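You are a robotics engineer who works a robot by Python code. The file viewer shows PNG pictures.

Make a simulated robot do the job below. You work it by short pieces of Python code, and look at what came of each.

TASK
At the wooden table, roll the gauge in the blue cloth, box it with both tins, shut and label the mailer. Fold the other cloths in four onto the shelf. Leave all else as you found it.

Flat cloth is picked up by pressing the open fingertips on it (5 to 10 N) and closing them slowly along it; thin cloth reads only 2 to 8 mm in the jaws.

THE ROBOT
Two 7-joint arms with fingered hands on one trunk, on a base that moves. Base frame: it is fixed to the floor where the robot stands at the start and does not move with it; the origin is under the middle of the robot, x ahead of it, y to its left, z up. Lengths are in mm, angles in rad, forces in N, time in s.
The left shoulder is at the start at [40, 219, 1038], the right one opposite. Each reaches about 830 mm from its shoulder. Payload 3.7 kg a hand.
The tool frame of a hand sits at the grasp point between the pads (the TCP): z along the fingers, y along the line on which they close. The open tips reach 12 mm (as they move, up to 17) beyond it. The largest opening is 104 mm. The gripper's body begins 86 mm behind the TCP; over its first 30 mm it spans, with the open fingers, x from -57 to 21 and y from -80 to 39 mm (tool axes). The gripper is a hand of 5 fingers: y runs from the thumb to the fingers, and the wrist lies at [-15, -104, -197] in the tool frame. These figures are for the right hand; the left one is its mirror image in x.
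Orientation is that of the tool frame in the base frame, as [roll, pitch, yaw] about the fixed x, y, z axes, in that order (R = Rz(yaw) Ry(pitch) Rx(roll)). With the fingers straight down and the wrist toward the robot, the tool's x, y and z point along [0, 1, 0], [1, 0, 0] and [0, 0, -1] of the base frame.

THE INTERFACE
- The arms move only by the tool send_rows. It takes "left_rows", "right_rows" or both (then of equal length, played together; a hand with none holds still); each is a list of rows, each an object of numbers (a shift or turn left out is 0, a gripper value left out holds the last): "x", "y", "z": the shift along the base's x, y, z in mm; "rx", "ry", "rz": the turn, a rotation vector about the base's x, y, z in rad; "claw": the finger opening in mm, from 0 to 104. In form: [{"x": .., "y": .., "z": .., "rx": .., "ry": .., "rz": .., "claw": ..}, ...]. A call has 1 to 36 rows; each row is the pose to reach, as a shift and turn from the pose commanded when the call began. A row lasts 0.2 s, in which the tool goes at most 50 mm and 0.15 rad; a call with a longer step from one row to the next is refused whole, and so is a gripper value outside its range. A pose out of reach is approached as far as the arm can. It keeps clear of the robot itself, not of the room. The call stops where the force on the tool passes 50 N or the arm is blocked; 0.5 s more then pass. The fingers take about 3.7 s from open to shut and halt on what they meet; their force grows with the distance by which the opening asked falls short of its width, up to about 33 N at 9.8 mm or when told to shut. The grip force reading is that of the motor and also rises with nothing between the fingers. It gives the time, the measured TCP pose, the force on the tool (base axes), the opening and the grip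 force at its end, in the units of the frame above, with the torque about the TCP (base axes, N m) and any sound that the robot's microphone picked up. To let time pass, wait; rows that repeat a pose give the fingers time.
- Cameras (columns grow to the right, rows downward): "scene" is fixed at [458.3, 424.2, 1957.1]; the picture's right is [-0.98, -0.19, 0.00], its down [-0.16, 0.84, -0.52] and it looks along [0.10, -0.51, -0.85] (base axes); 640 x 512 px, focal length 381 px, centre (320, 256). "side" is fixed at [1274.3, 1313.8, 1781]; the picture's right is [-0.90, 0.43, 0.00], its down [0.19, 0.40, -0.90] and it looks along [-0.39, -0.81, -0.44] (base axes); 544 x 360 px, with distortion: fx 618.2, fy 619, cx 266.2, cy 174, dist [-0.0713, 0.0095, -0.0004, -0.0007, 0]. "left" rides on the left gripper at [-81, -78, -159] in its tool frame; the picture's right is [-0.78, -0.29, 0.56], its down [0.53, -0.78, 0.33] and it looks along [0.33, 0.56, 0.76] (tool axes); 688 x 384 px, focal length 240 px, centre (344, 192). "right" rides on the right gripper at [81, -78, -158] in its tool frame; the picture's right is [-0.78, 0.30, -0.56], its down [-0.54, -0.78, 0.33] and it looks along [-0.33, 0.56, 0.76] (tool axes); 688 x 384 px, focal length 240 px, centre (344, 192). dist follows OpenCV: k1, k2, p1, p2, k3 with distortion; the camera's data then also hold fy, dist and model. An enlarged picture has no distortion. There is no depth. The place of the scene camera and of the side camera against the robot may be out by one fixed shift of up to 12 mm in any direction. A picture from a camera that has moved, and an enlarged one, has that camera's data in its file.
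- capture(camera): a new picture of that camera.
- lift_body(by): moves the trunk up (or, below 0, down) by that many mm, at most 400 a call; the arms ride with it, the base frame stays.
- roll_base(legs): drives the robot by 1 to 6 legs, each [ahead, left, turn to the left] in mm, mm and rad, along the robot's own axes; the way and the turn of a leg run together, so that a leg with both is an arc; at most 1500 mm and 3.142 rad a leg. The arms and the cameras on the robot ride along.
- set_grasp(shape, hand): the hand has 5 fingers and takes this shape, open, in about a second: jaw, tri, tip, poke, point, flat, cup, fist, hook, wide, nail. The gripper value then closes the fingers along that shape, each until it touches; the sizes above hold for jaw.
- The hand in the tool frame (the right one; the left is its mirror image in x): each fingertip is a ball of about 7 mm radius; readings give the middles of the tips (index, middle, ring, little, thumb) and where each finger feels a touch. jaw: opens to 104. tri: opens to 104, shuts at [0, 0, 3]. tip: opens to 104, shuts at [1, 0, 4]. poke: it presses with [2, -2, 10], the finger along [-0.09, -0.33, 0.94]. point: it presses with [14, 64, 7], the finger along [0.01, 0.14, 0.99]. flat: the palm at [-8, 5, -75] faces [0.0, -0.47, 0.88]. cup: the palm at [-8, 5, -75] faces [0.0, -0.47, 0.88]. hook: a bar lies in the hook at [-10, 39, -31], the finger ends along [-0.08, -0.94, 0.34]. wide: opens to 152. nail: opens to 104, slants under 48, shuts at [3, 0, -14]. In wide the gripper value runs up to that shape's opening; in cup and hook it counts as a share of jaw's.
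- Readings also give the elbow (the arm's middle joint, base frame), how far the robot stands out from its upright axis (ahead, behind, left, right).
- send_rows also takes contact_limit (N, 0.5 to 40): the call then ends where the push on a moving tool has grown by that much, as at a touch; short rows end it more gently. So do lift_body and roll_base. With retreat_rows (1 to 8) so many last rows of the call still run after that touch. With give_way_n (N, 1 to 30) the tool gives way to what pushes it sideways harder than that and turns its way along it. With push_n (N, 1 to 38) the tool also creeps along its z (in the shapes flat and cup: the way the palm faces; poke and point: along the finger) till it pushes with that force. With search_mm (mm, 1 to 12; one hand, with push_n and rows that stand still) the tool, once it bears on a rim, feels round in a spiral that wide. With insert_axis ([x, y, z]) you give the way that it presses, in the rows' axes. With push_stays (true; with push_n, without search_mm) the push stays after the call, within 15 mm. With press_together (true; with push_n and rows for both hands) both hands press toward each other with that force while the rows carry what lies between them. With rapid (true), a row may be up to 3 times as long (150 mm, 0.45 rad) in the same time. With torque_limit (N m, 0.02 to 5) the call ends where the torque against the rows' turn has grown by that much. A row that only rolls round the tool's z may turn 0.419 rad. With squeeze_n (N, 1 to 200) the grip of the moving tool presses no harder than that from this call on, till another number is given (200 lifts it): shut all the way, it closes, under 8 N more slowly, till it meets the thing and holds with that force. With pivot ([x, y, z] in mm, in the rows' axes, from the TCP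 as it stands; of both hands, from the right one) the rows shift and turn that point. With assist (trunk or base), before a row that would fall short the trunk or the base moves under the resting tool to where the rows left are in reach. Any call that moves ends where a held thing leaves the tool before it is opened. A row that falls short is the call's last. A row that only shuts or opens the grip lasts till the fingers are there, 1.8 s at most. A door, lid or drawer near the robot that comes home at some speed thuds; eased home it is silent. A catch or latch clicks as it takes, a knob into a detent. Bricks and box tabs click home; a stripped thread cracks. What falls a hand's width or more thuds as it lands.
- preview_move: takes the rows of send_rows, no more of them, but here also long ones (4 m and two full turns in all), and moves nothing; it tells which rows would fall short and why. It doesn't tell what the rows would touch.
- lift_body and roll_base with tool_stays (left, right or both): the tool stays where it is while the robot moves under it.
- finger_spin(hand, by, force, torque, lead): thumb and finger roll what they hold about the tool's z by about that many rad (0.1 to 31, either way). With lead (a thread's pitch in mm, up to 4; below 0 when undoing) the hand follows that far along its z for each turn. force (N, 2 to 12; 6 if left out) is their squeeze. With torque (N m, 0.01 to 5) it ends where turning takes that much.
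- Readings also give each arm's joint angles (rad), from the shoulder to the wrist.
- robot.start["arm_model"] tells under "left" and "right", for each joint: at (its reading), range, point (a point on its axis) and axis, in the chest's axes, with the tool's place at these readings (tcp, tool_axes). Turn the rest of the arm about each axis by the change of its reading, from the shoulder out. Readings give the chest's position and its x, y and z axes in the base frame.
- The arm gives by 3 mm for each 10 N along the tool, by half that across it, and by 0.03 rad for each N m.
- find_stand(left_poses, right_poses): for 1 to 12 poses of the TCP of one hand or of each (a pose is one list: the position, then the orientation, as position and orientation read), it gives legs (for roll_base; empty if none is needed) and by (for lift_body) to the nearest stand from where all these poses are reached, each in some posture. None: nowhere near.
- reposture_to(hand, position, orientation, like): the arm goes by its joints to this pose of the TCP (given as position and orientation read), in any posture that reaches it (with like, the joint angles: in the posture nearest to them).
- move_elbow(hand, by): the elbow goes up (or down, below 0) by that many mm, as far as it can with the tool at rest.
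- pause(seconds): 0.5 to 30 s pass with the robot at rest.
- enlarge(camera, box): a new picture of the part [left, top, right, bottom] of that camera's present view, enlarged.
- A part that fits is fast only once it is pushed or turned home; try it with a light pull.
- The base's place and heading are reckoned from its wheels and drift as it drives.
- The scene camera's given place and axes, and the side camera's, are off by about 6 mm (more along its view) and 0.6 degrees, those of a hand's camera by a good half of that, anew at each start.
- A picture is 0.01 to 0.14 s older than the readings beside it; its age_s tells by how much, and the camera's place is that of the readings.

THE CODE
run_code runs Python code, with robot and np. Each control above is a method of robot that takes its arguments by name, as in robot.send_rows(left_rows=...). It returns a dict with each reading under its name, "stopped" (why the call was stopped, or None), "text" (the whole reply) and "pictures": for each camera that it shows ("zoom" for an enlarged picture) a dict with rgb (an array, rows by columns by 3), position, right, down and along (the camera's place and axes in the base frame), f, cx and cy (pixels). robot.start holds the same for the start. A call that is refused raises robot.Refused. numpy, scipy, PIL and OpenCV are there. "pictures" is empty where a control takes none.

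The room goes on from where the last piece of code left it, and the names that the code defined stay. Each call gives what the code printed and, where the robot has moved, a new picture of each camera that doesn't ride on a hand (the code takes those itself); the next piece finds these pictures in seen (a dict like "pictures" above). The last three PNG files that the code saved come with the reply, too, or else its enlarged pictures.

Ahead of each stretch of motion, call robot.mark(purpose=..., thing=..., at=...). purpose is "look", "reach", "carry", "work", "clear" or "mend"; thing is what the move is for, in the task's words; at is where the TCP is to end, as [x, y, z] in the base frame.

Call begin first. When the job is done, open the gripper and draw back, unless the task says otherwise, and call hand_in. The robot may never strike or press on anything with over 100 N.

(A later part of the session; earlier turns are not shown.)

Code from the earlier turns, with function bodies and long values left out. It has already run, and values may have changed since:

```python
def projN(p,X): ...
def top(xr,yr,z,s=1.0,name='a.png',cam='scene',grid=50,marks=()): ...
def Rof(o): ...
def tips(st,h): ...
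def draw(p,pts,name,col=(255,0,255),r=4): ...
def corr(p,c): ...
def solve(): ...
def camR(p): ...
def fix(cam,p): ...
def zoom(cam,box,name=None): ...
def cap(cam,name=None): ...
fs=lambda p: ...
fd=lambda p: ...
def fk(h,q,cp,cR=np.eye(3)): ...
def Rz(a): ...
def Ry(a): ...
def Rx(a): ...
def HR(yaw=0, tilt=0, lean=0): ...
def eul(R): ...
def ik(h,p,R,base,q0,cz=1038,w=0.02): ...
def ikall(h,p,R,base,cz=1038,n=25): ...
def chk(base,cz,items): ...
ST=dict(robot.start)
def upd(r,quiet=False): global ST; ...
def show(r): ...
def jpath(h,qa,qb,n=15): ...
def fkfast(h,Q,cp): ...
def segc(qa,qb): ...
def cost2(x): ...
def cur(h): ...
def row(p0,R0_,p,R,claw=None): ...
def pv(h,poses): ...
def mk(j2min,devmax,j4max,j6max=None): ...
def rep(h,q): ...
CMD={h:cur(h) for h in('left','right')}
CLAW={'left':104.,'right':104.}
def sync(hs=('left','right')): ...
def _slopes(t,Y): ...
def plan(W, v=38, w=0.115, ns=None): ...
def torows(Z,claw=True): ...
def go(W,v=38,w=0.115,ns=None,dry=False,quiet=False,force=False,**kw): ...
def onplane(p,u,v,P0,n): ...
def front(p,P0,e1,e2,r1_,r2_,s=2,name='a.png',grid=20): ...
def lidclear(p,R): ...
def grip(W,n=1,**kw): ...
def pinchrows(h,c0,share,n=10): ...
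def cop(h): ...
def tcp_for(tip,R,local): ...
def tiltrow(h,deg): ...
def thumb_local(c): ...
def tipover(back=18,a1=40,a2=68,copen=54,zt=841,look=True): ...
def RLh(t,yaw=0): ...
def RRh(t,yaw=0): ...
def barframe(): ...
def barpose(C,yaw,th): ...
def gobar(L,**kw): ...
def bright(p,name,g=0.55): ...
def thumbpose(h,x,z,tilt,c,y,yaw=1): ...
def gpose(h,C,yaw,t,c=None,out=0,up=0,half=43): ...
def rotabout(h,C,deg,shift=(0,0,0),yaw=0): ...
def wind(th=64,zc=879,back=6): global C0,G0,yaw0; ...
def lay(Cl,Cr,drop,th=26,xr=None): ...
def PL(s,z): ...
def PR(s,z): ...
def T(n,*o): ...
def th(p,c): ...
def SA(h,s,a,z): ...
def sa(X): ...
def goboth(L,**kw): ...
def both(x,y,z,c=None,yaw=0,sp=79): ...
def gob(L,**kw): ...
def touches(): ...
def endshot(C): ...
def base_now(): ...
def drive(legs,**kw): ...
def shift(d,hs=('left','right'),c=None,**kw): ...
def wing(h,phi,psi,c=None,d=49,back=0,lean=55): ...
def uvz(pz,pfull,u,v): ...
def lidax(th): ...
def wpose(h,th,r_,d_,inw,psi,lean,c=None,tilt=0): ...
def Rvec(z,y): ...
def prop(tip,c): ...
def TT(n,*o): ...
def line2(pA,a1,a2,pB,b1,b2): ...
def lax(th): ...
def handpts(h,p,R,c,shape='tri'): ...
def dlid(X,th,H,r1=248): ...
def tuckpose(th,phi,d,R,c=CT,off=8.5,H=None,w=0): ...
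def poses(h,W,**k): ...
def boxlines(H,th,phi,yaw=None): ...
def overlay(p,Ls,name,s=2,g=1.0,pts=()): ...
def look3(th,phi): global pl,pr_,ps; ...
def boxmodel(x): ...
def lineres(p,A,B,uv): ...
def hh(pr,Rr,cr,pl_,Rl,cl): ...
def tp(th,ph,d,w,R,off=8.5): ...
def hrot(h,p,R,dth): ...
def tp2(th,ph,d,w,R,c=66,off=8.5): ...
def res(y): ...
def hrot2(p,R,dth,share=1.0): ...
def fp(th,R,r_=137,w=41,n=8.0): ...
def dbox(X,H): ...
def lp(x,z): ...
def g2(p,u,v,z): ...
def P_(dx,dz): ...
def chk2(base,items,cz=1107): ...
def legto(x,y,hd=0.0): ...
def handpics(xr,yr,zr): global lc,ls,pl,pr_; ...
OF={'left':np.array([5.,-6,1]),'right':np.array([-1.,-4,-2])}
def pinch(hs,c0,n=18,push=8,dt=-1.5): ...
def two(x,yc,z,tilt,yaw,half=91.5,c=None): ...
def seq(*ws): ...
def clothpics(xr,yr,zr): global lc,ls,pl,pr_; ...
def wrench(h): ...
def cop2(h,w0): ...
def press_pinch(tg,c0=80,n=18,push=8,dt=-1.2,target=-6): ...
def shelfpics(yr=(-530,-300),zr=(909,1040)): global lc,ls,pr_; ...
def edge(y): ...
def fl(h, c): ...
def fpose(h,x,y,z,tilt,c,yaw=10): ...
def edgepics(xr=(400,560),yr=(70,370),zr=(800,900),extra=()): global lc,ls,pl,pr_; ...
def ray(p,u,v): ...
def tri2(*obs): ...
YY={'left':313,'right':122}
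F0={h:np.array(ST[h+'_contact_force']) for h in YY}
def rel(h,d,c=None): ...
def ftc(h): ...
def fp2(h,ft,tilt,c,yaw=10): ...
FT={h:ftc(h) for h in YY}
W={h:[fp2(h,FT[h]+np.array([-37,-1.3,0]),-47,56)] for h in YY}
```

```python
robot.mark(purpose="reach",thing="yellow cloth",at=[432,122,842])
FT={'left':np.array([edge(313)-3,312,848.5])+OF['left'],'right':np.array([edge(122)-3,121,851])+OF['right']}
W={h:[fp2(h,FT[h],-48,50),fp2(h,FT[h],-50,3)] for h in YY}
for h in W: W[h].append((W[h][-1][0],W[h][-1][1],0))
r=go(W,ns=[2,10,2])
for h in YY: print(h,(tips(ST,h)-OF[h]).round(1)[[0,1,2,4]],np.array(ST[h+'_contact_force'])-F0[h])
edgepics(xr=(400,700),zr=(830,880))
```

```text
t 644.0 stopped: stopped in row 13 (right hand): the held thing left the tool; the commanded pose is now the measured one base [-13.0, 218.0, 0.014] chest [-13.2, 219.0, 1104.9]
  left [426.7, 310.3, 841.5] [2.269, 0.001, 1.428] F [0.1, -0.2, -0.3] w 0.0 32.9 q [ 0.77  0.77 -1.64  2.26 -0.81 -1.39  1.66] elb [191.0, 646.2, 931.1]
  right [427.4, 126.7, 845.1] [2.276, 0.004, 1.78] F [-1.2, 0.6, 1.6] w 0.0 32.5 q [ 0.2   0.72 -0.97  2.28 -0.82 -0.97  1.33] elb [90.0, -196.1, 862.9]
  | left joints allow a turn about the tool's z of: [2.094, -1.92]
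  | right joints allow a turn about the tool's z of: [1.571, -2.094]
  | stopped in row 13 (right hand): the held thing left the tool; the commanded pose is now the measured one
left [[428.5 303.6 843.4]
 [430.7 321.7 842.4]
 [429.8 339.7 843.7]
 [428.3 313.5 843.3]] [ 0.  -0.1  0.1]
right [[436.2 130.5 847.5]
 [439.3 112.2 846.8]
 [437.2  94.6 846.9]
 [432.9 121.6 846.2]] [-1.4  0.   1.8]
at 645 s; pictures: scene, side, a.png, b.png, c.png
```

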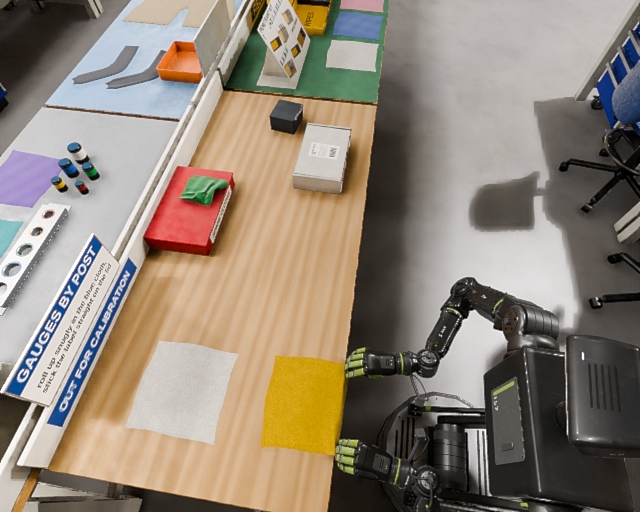

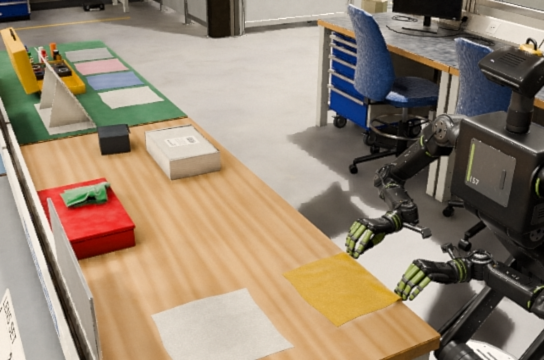

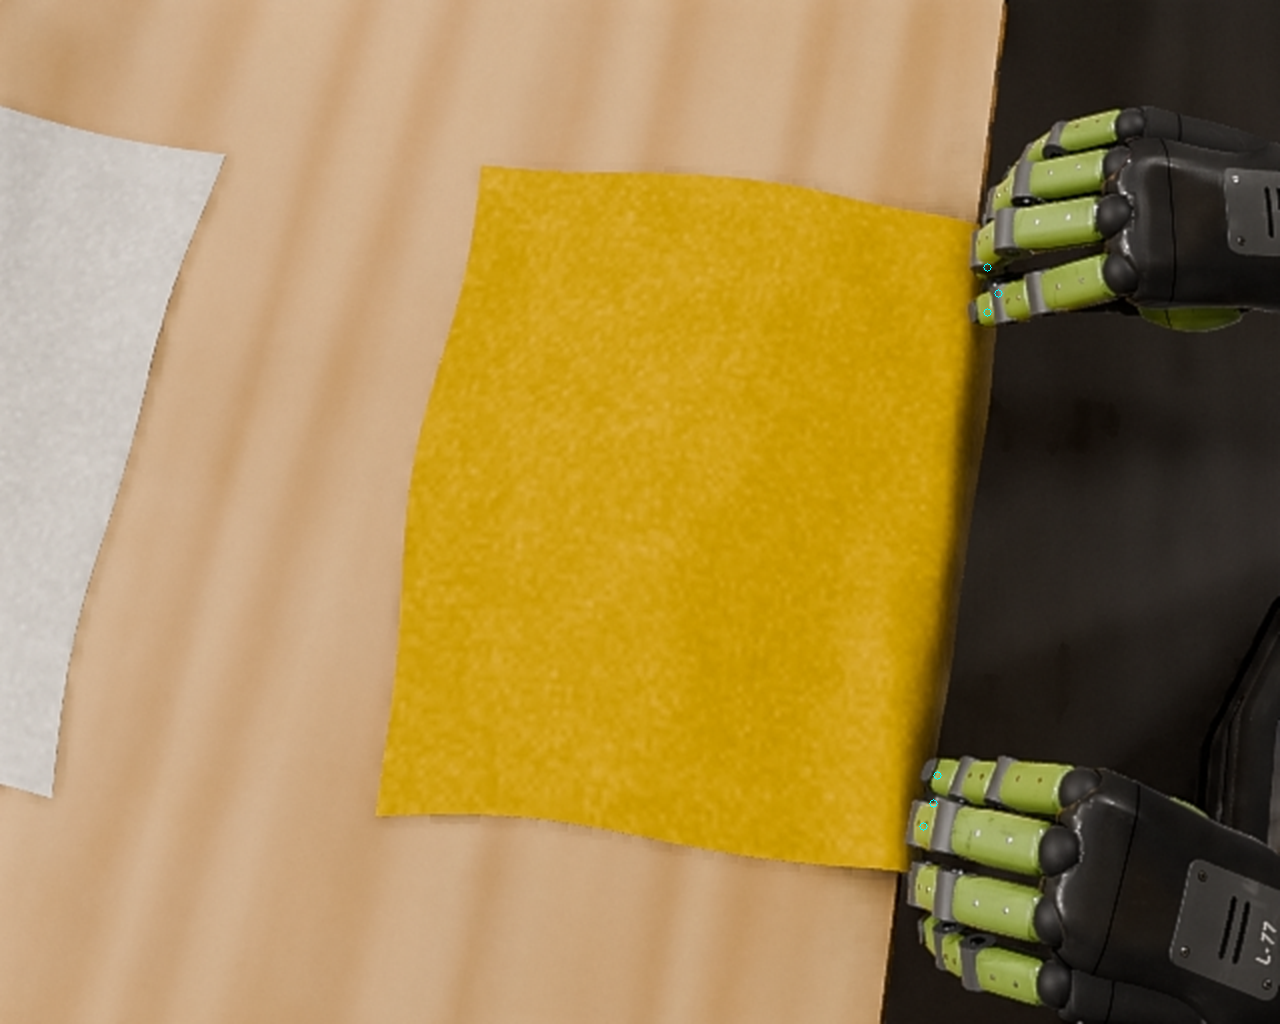

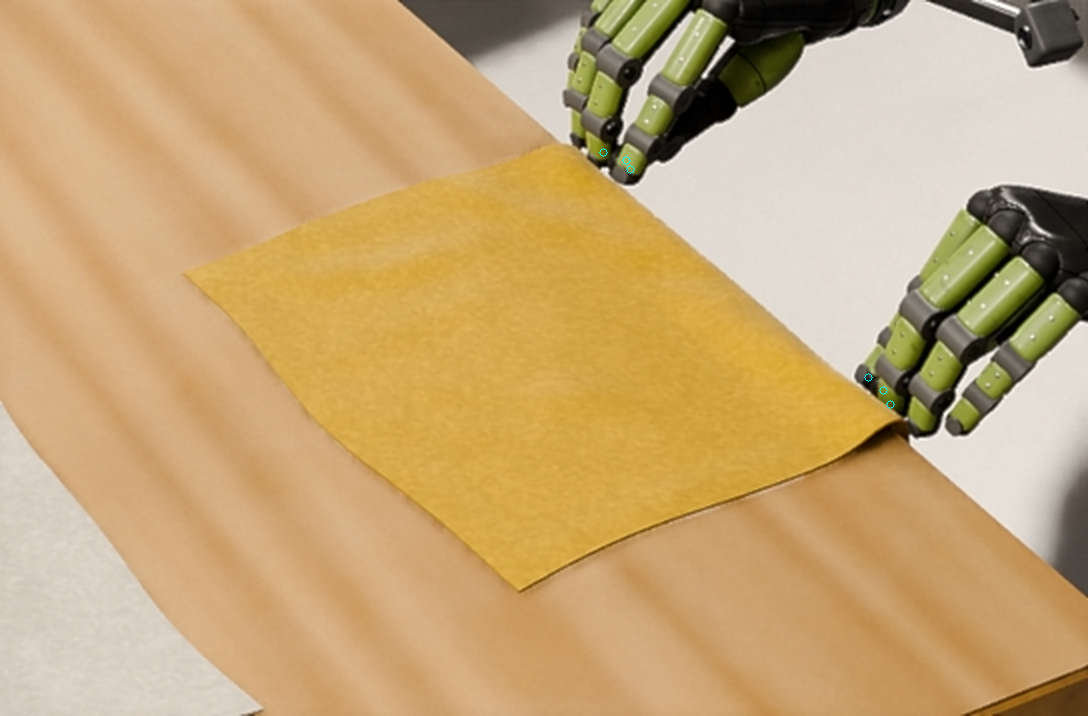

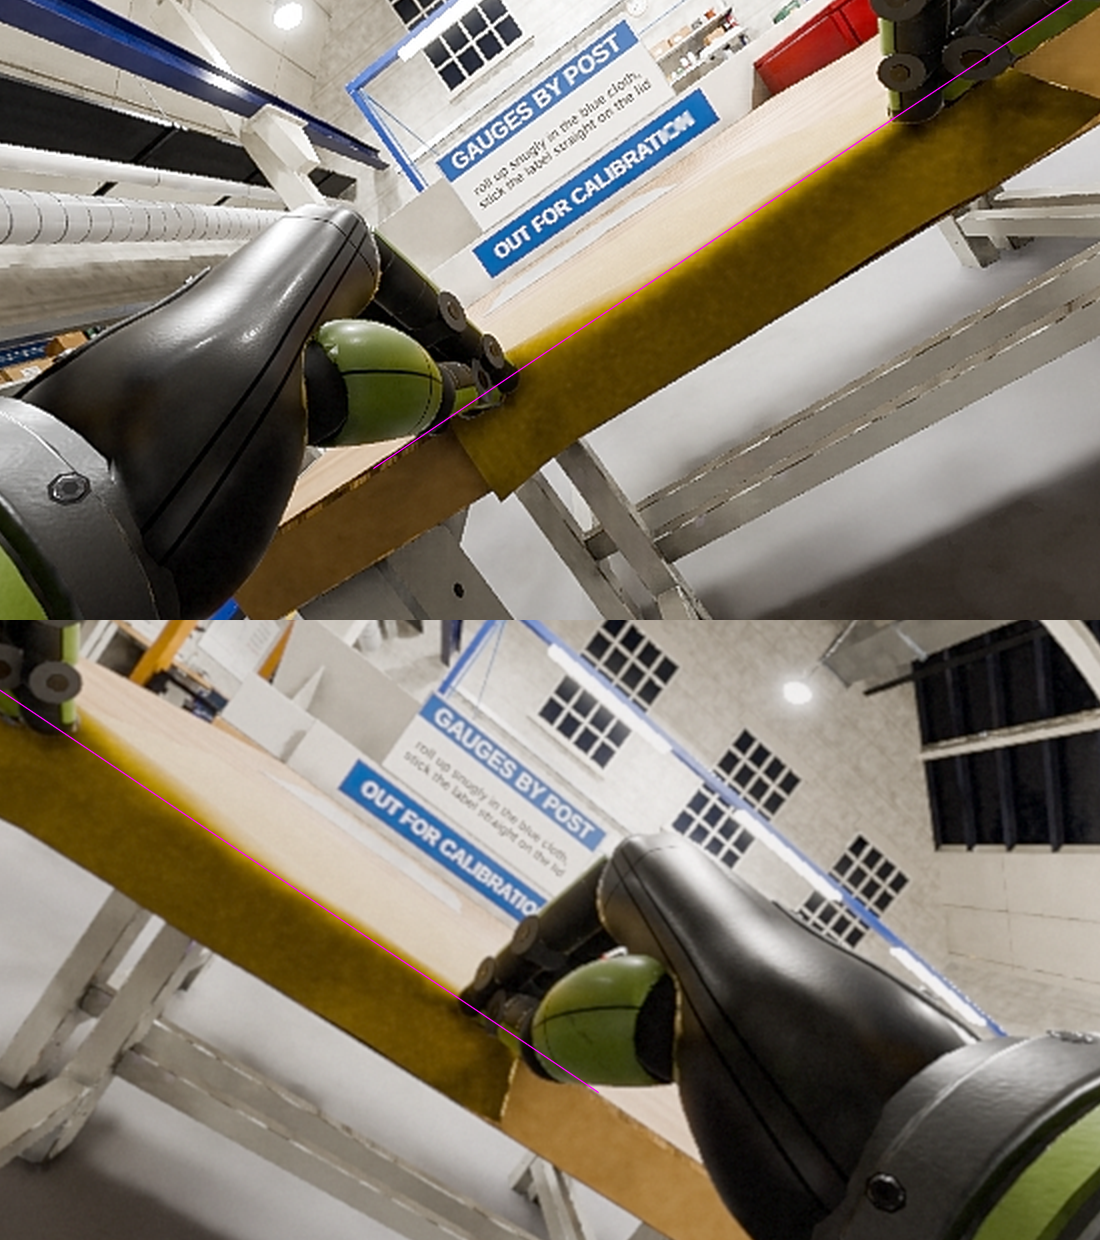

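```python
robot.mark(purpose="mend",thing="yellow cloth",at=[440,120,822])
ZC={'left':845.0,'right':848.0}
def fw(h,dx,dz,tilt,c,y=None,yaw=10):
    y=YY[h] if y is None else y
    return fp2(h,np.array([edge(y)+dx,y,ZC[h]+dz])+OF[h],tilt,c,yaw)
YY={'left':314,'right':124}
CLAW['left']=0;CLAW['right']=0
W={h:[fw(h,-8,17,-49,22),fw(h,8,18,-47,68),fw(h,8,12,-47,68)] for h in YY}
r=go(W,ns=[4,9,2])
for h in YY: print(h,(tips(ST,h)-OF[h]).round(1)[[0,1,2,4]],np.array(ST[h+'_contact_force'])-F0[h])
p=top([400,700],[60,380],841,2.5,'a.png',grid=25)
```

```text
t 648.4 stopped: None base [-13.0, 218.0, 0.016] chest [-12.9, 218.9, 1104.9]
  left [417.0, 314.5, 826.0] [2.318, 0.001, 1.428] F [0.2, -0.1, -0.4] w 70.0 0.2 q [ 0.74  0.78 -1.63  2.26 -0.79 -1.39  1.66] elb [183.0, 648.9, 928.1]
  right [418.4, 124.5, 830.2] [2.323, 0.0, 1.78] F [-0.2, 0.2, -0.4] w 67.8 0.0 q [ 0.17  0.73 -0.97  2.29 -0.8  -0.97  1.31] elb [82.0, -198.0, 862.9]
  | left joints allow a turn about the tool's z of: [1.92, -1.92]
  | right joints allow a turn about the tool's z of: [1.571, -2.094]
left [[445.7 305.  856.2]
 [446.9 321.2 855.5]
 [448.  338.9 859.3]
 [389.8 319.1 796.3]] [0.1 0.  0. ]
right [[451.1 132.7 858.6]
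 [455.5 114.6 858.9]
 [456.4  98.9 862.1]
 [398.1 114.1 800.2]] [-0.4 -0.4 -0.2]
at 648 s; pictures: scene, side, a.png
```

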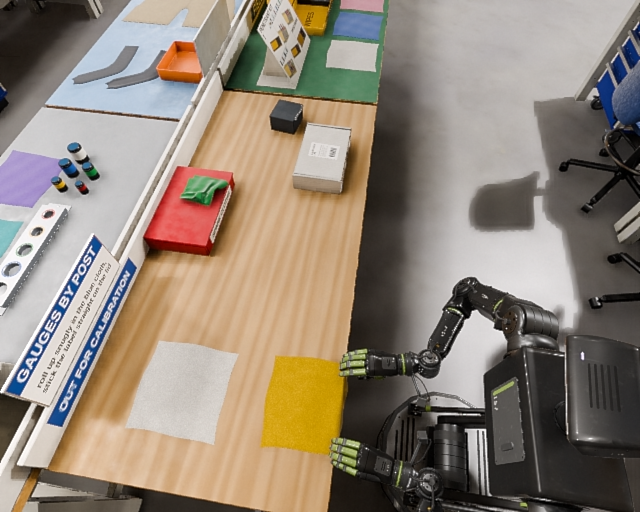

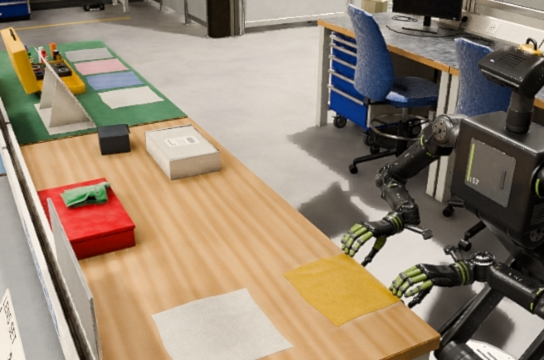

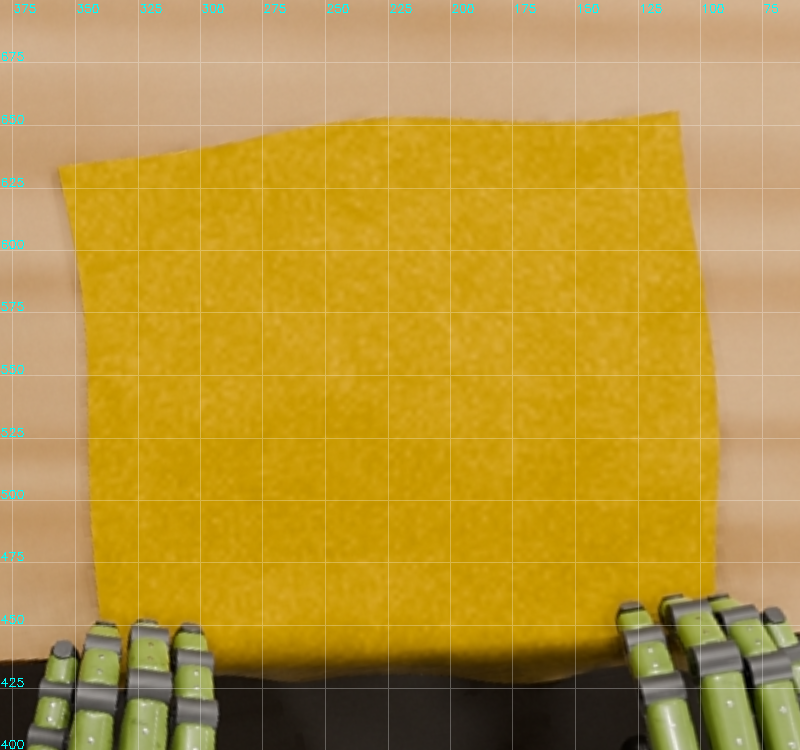

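```python
W={'left':[fw('left',9,0,-47,68),fw('left',34,0,-47,68)],'right':[fw('right',9,0.5,-47,68),fw('right',26,0.5,-47,68)]}
r=go(W,ns=[3,6])
for h in YY: print(h,(tips(ST,h)-OF[h]).round(1)[[0,1,2,4]],np.array(ST[h+'_contact_force'])-F0[h])
edgepics(xr=(400,700),zr=(830,880))
```

```text
t 650.7 stopped: None base [-13.0, 218.0, 0.016] chest [-13.6, 218.8, 1105.0]
  left [442.0, 314.4, 815.7] [2.311, 0.002, 1.427] F [-1.1, -0.2, 3.4] w 70.6 0.1 q [ 0.77  0.76 -1.63  2.17 -0.77 -1.33  1.7 ] elb [191.9, 644.9, 930.8]
  right [436.7, 123.7, 819.7] [2.319, 0.001, 1.781] F [-0.9, 0.6, 1.9] w 68.3 0.1 q [ 0.2   0.71 -0.97  2.21 -0.79 -0.93  1.35] elb [91.0, -194.1, 862.1]
  | left joints allow a turn about the tool's z of: [1.92, -1.92]
  | right joints allow a turn about the tool's z of: [1.571, -1.92]
left [[471.6 305.6 846.3]
 [472.9 321.3 846.8]
 [472.8 338.8 849.2]
 [415.  319.  785.8]] [-1.2 -0.1  3.8]
right [[469.2 132.  848.2]
 [473.7 113.9 848.5]
 [474.6  98.1 851.7]
 [414.7 113.4 788.5]] [-1.1  0.   2.1]
at 651 s; pictures: scene, side, a.png, b.png, c.png
```

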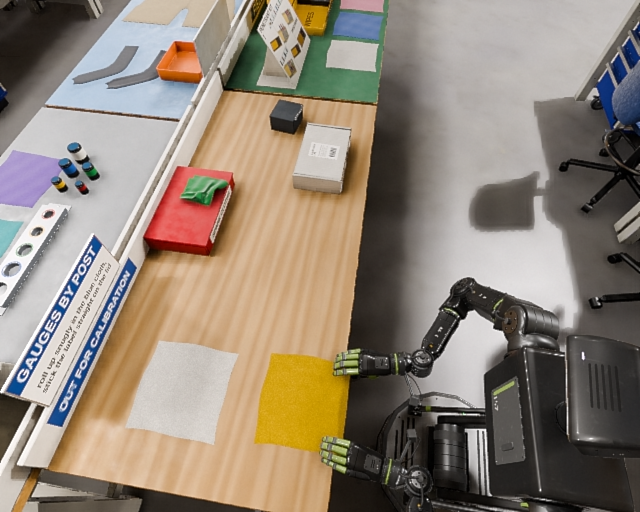

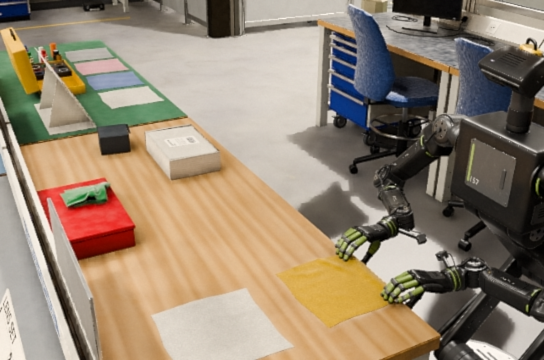

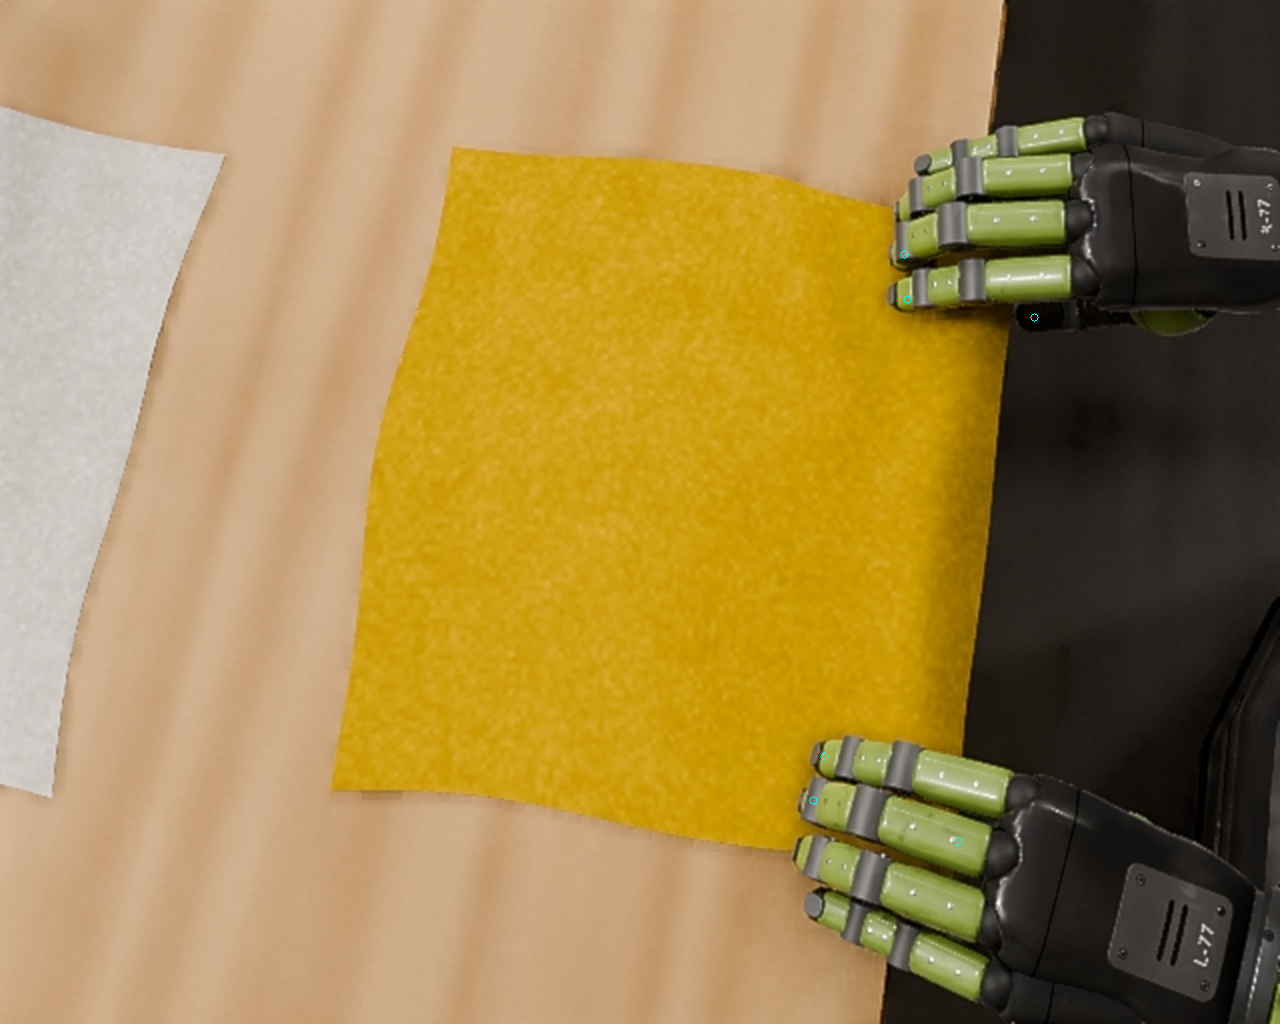

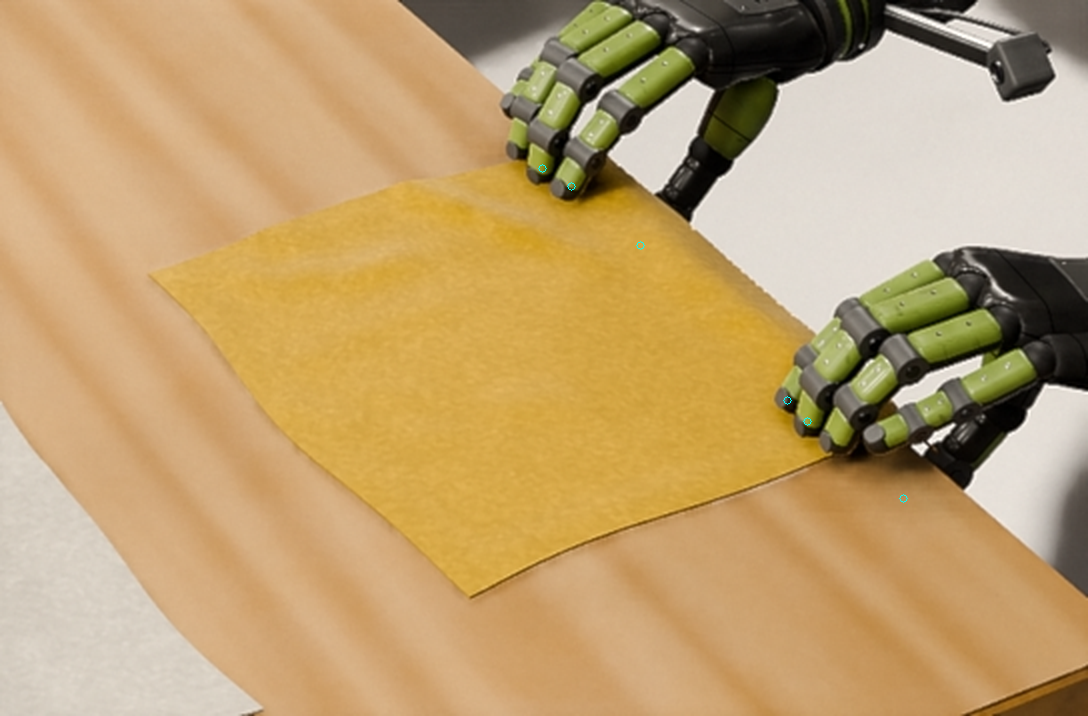

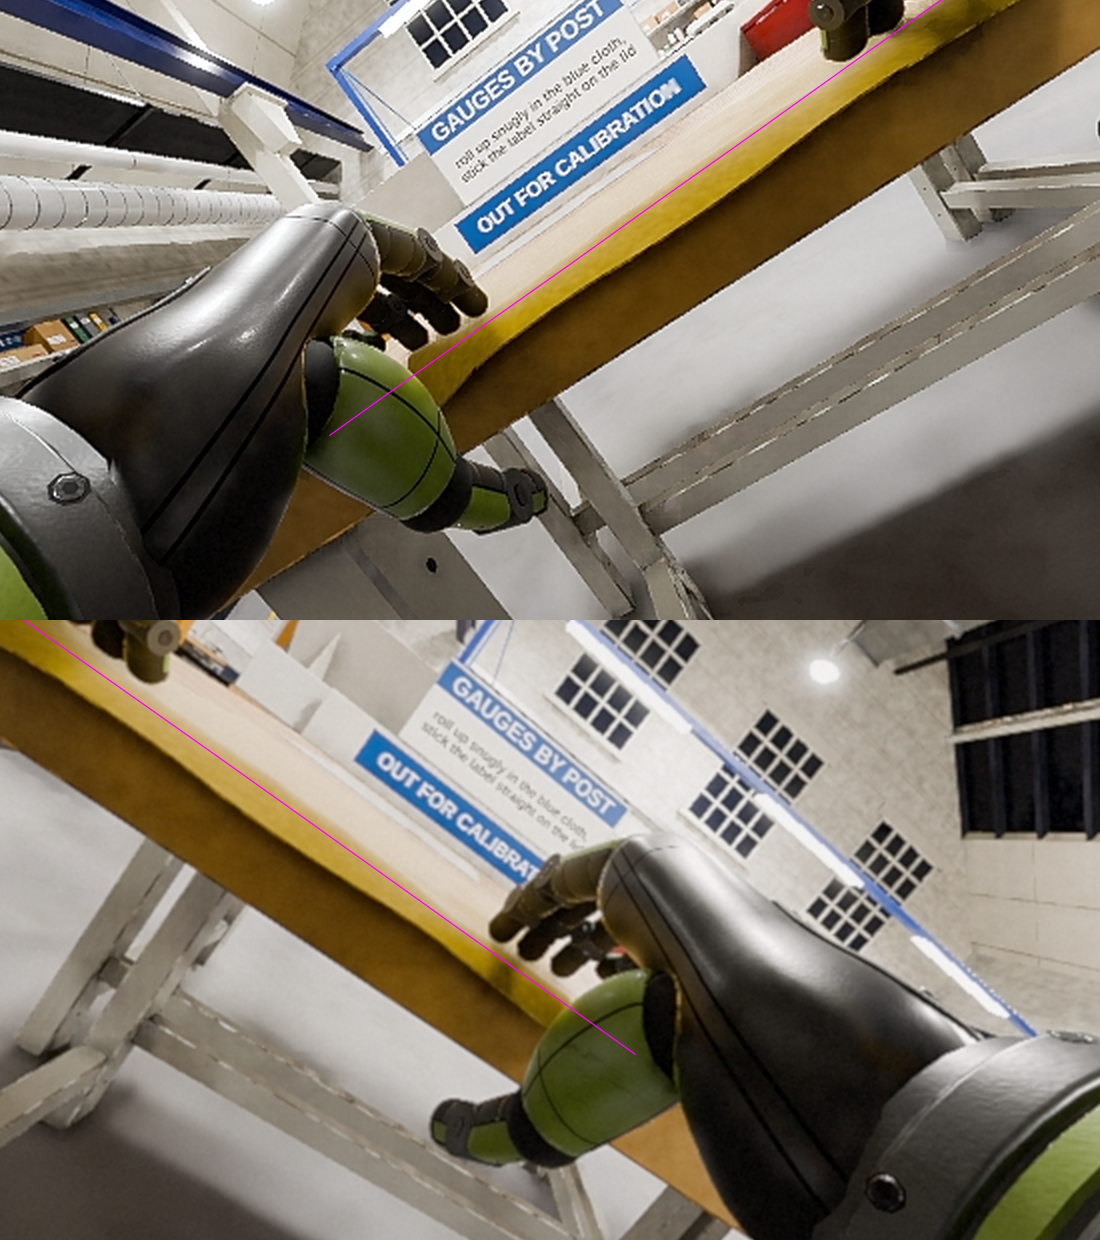

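```python
robot.mark(purpose="reach",thing="yellow cloth",at=[445,124,858])
def tw(h,dx,z,tilt,c,y=None,yaw=10):
    y=YY[h] if y is None else y;s=1 if h=='right' else -1;R=HR(s*yaw+2,tilt,0)
    return (tcp_for(np.array([edge(y)+dx,y,z+(ZC[h]-848)*0.6])+OF[h],R,thumb_local(c)),R,c)
YY={'left':315,'right':120}
W={h:[tw(h,-13,812,-50,62),tw(h,-11,842,-52,32)] for h in YY}
r=go(W,ns=[3,6])
for h in YY: print(h,(tips(ST,h)-OF[h]).round(1)[[0,1,2,4]],np.array(ST[h+'_contact_force'])-F0[h])
edgepics(xr=(400,560),zr=(830,880))
```

```text
t 653.1 stopped: None base [-13.0, 218.0, 0.014] chest [-12.8, 218.8, 1105.2]
  left [440.9, 312.3, 857.7] [2.239, -0.001, 1.427] F [0.1, -0.1, -0.6] w 31.4 0.0 q [ 0.8   0.78 -1.61  2.25 -0.79 -1.37  1.66] elb [196.0, 647.9, 938.2]
  right [442.5, 126.7, 860.0] [2.238, 0.001, 1.781] F [0.1, 0.5, -0.5] w 30.8 0.0 q [ 0.22  0.7  -0.94  2.27 -0.81 -0.94  1.32] elb [96.8, -192.1, 862.0]
  | left joints allow a turn about the tool's z of: [2.094, -1.92]
  | right joints allow a turn about the tool's z of: [1.571, -2.094]
left [[456.  305.4 876. ]
 [458.6 321.6 876.2]
 [457.5 337.7 878.2]
 [428.4 315.8 841.8]] [ 0.   0.  -0.2]
right [[462.5 132.1 877.3]
 [465.9 115.  878.1]
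 [466.5  97.  879. ]
 [435.3 119.8 842.5]] [-0.1 -0.1 -0.3]
at 653 s; pictures: scene, side, a.png, b.png, c.png
```

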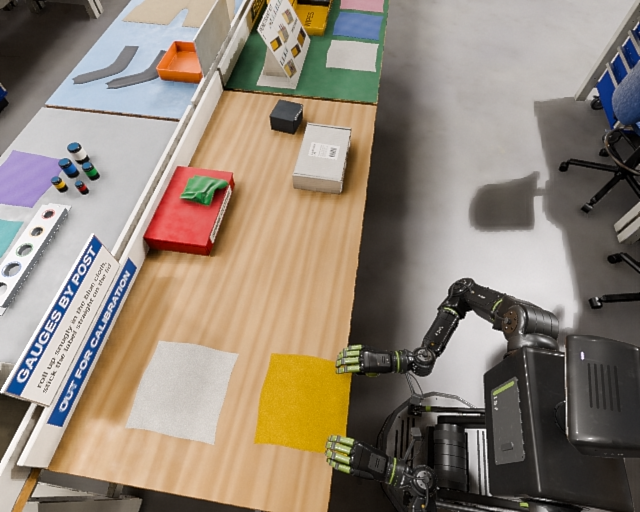

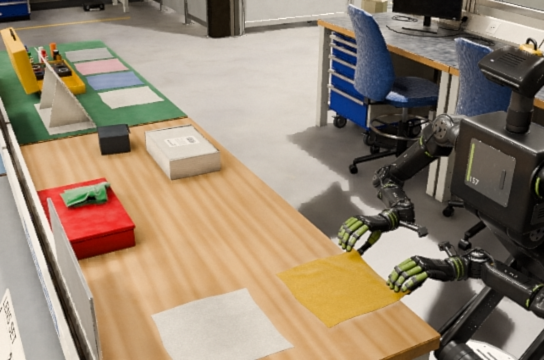

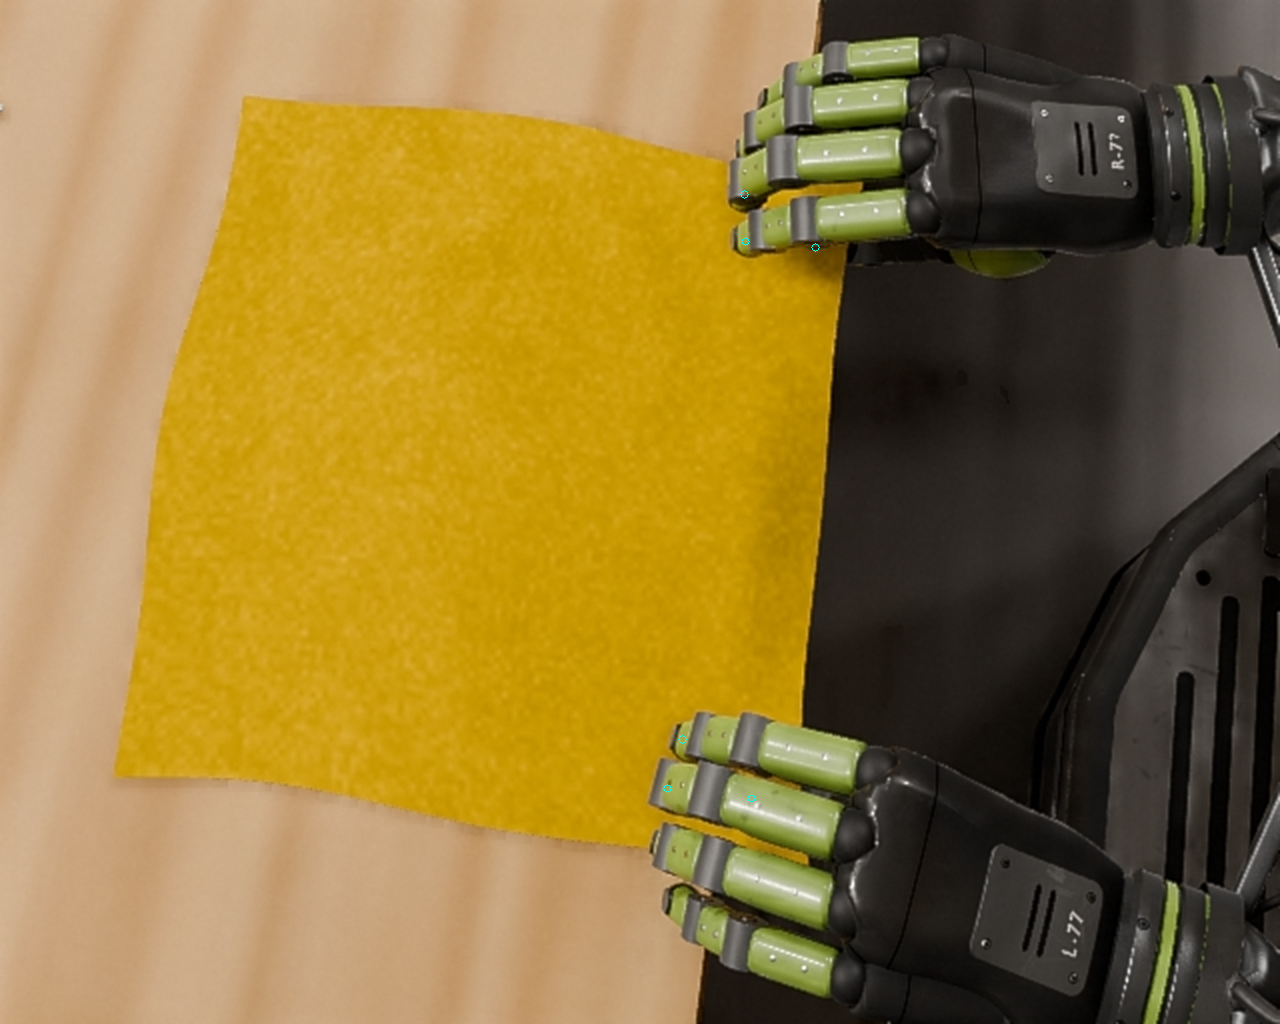

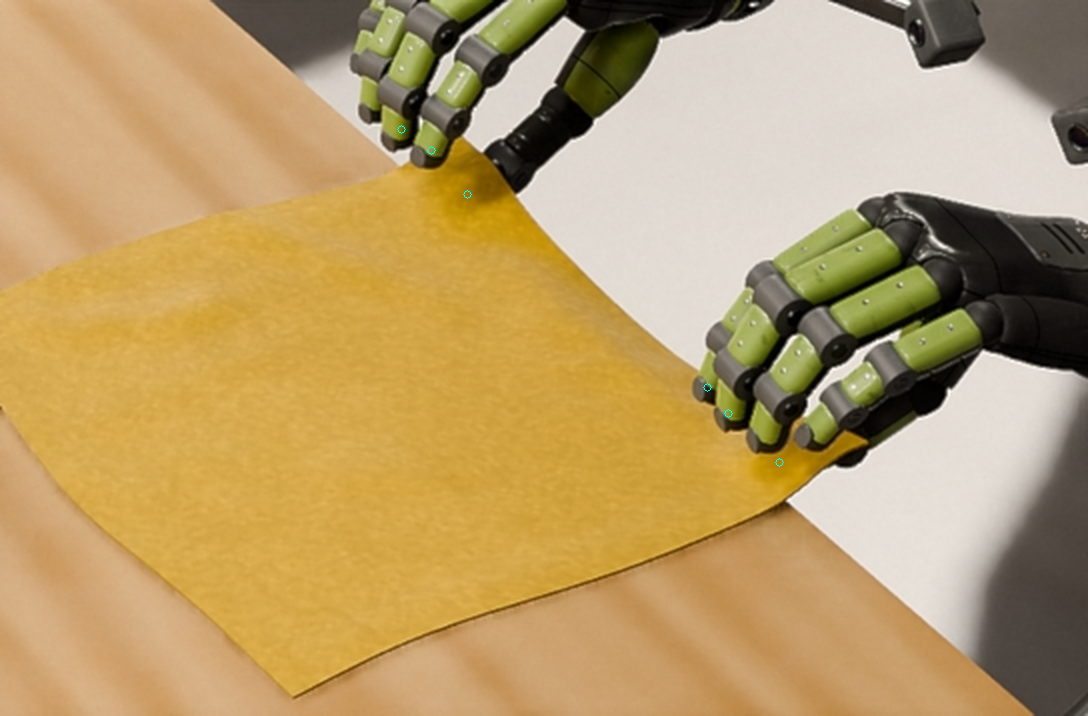

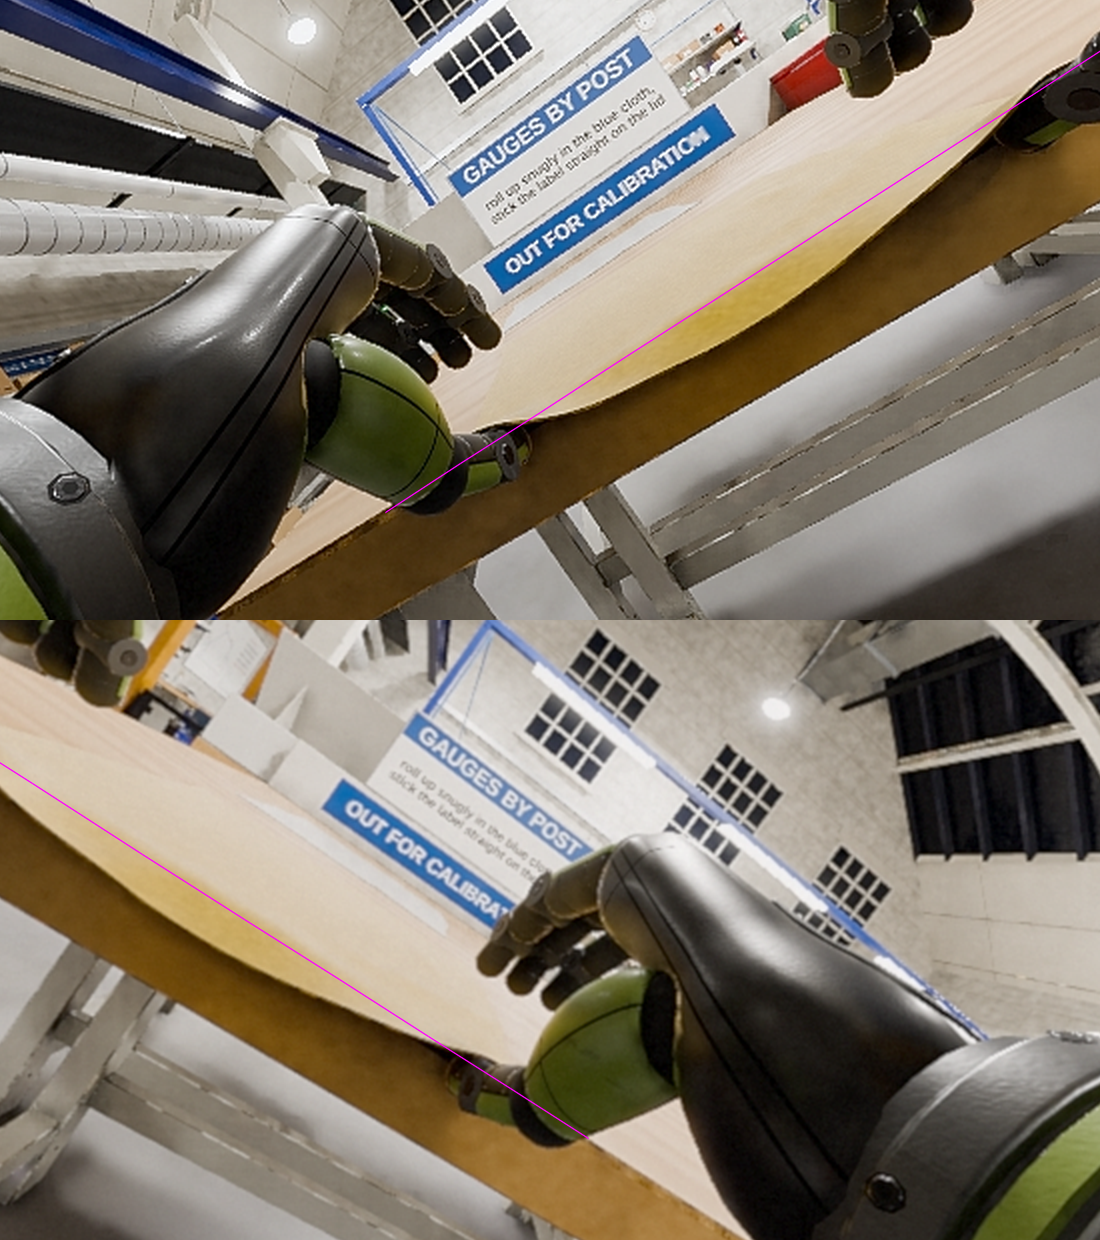

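```python
r=upd(robot.send_rows(left_rows=[{'claw':c} for c in (24,16,8,0,0,0)],right_rows=[{'claw':c} for c in (24,16,8,0,0,0)]))
CLAW['left']=0;CLAW['right']=0
if r['stopped']: sync()
for h in YY: print(h,(tips(ST,h)-OF[h]).round(1)[[0,1,2,4]],np.array(ST[h+'_contact_force'])-F0[h])
edgepics(xr=(400,690),zr=(830,880))
```

```text
t 656.8 stopped: None base [-13.0, 218.0, 0.016] chest [-12.7, 218.9, 1105.2]
  left [440.6, 311.2, 857.5] [2.239, 0.0, 1.424] F [0.4, -3.5, -0.6] w 2.5 32.9 q [ 0.8   0.78 -1.61  2.25 -0.79 -1.37  1.66] elb [196.0, 647.0, 938.0]
  right [442.2, 128.2, 860.2] [2.236, 0.0, 1.782] F [-0.2, 3.9, -0.2] w 3.1 33.2 q [ 0.22  0.7  -0.94  2.26 -0.81 -0.94  1.32] elb [97.0, -191.0, 862.1]
  | left_mean force: [0.22, -0.72, -0.52]
  | right_mean force: [-0.22, 1.0, -0.48]
  | left joints allow a turn about the tool's z of: [2.094, -1.92]
  | right joints allow a turn about the tool's z of: [1.571, -2.094]
left [[448.2 306.  866.1]
 [449.3 323.5 866.5]
 [445.7 338.7 863. ]
 [439.7 314.2 866.2]] [ 0.3 -3.4 -0.2]
right [[451.1 132.7 865.6]
 [460.9 115.2 869.1]
 [454.9  97.9 866.1]
 [450.  121.5 874.3]] [-0.4  3.3  0. ]
at 658 s; pictures: scene, side, a.png, b.png, c.png
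```

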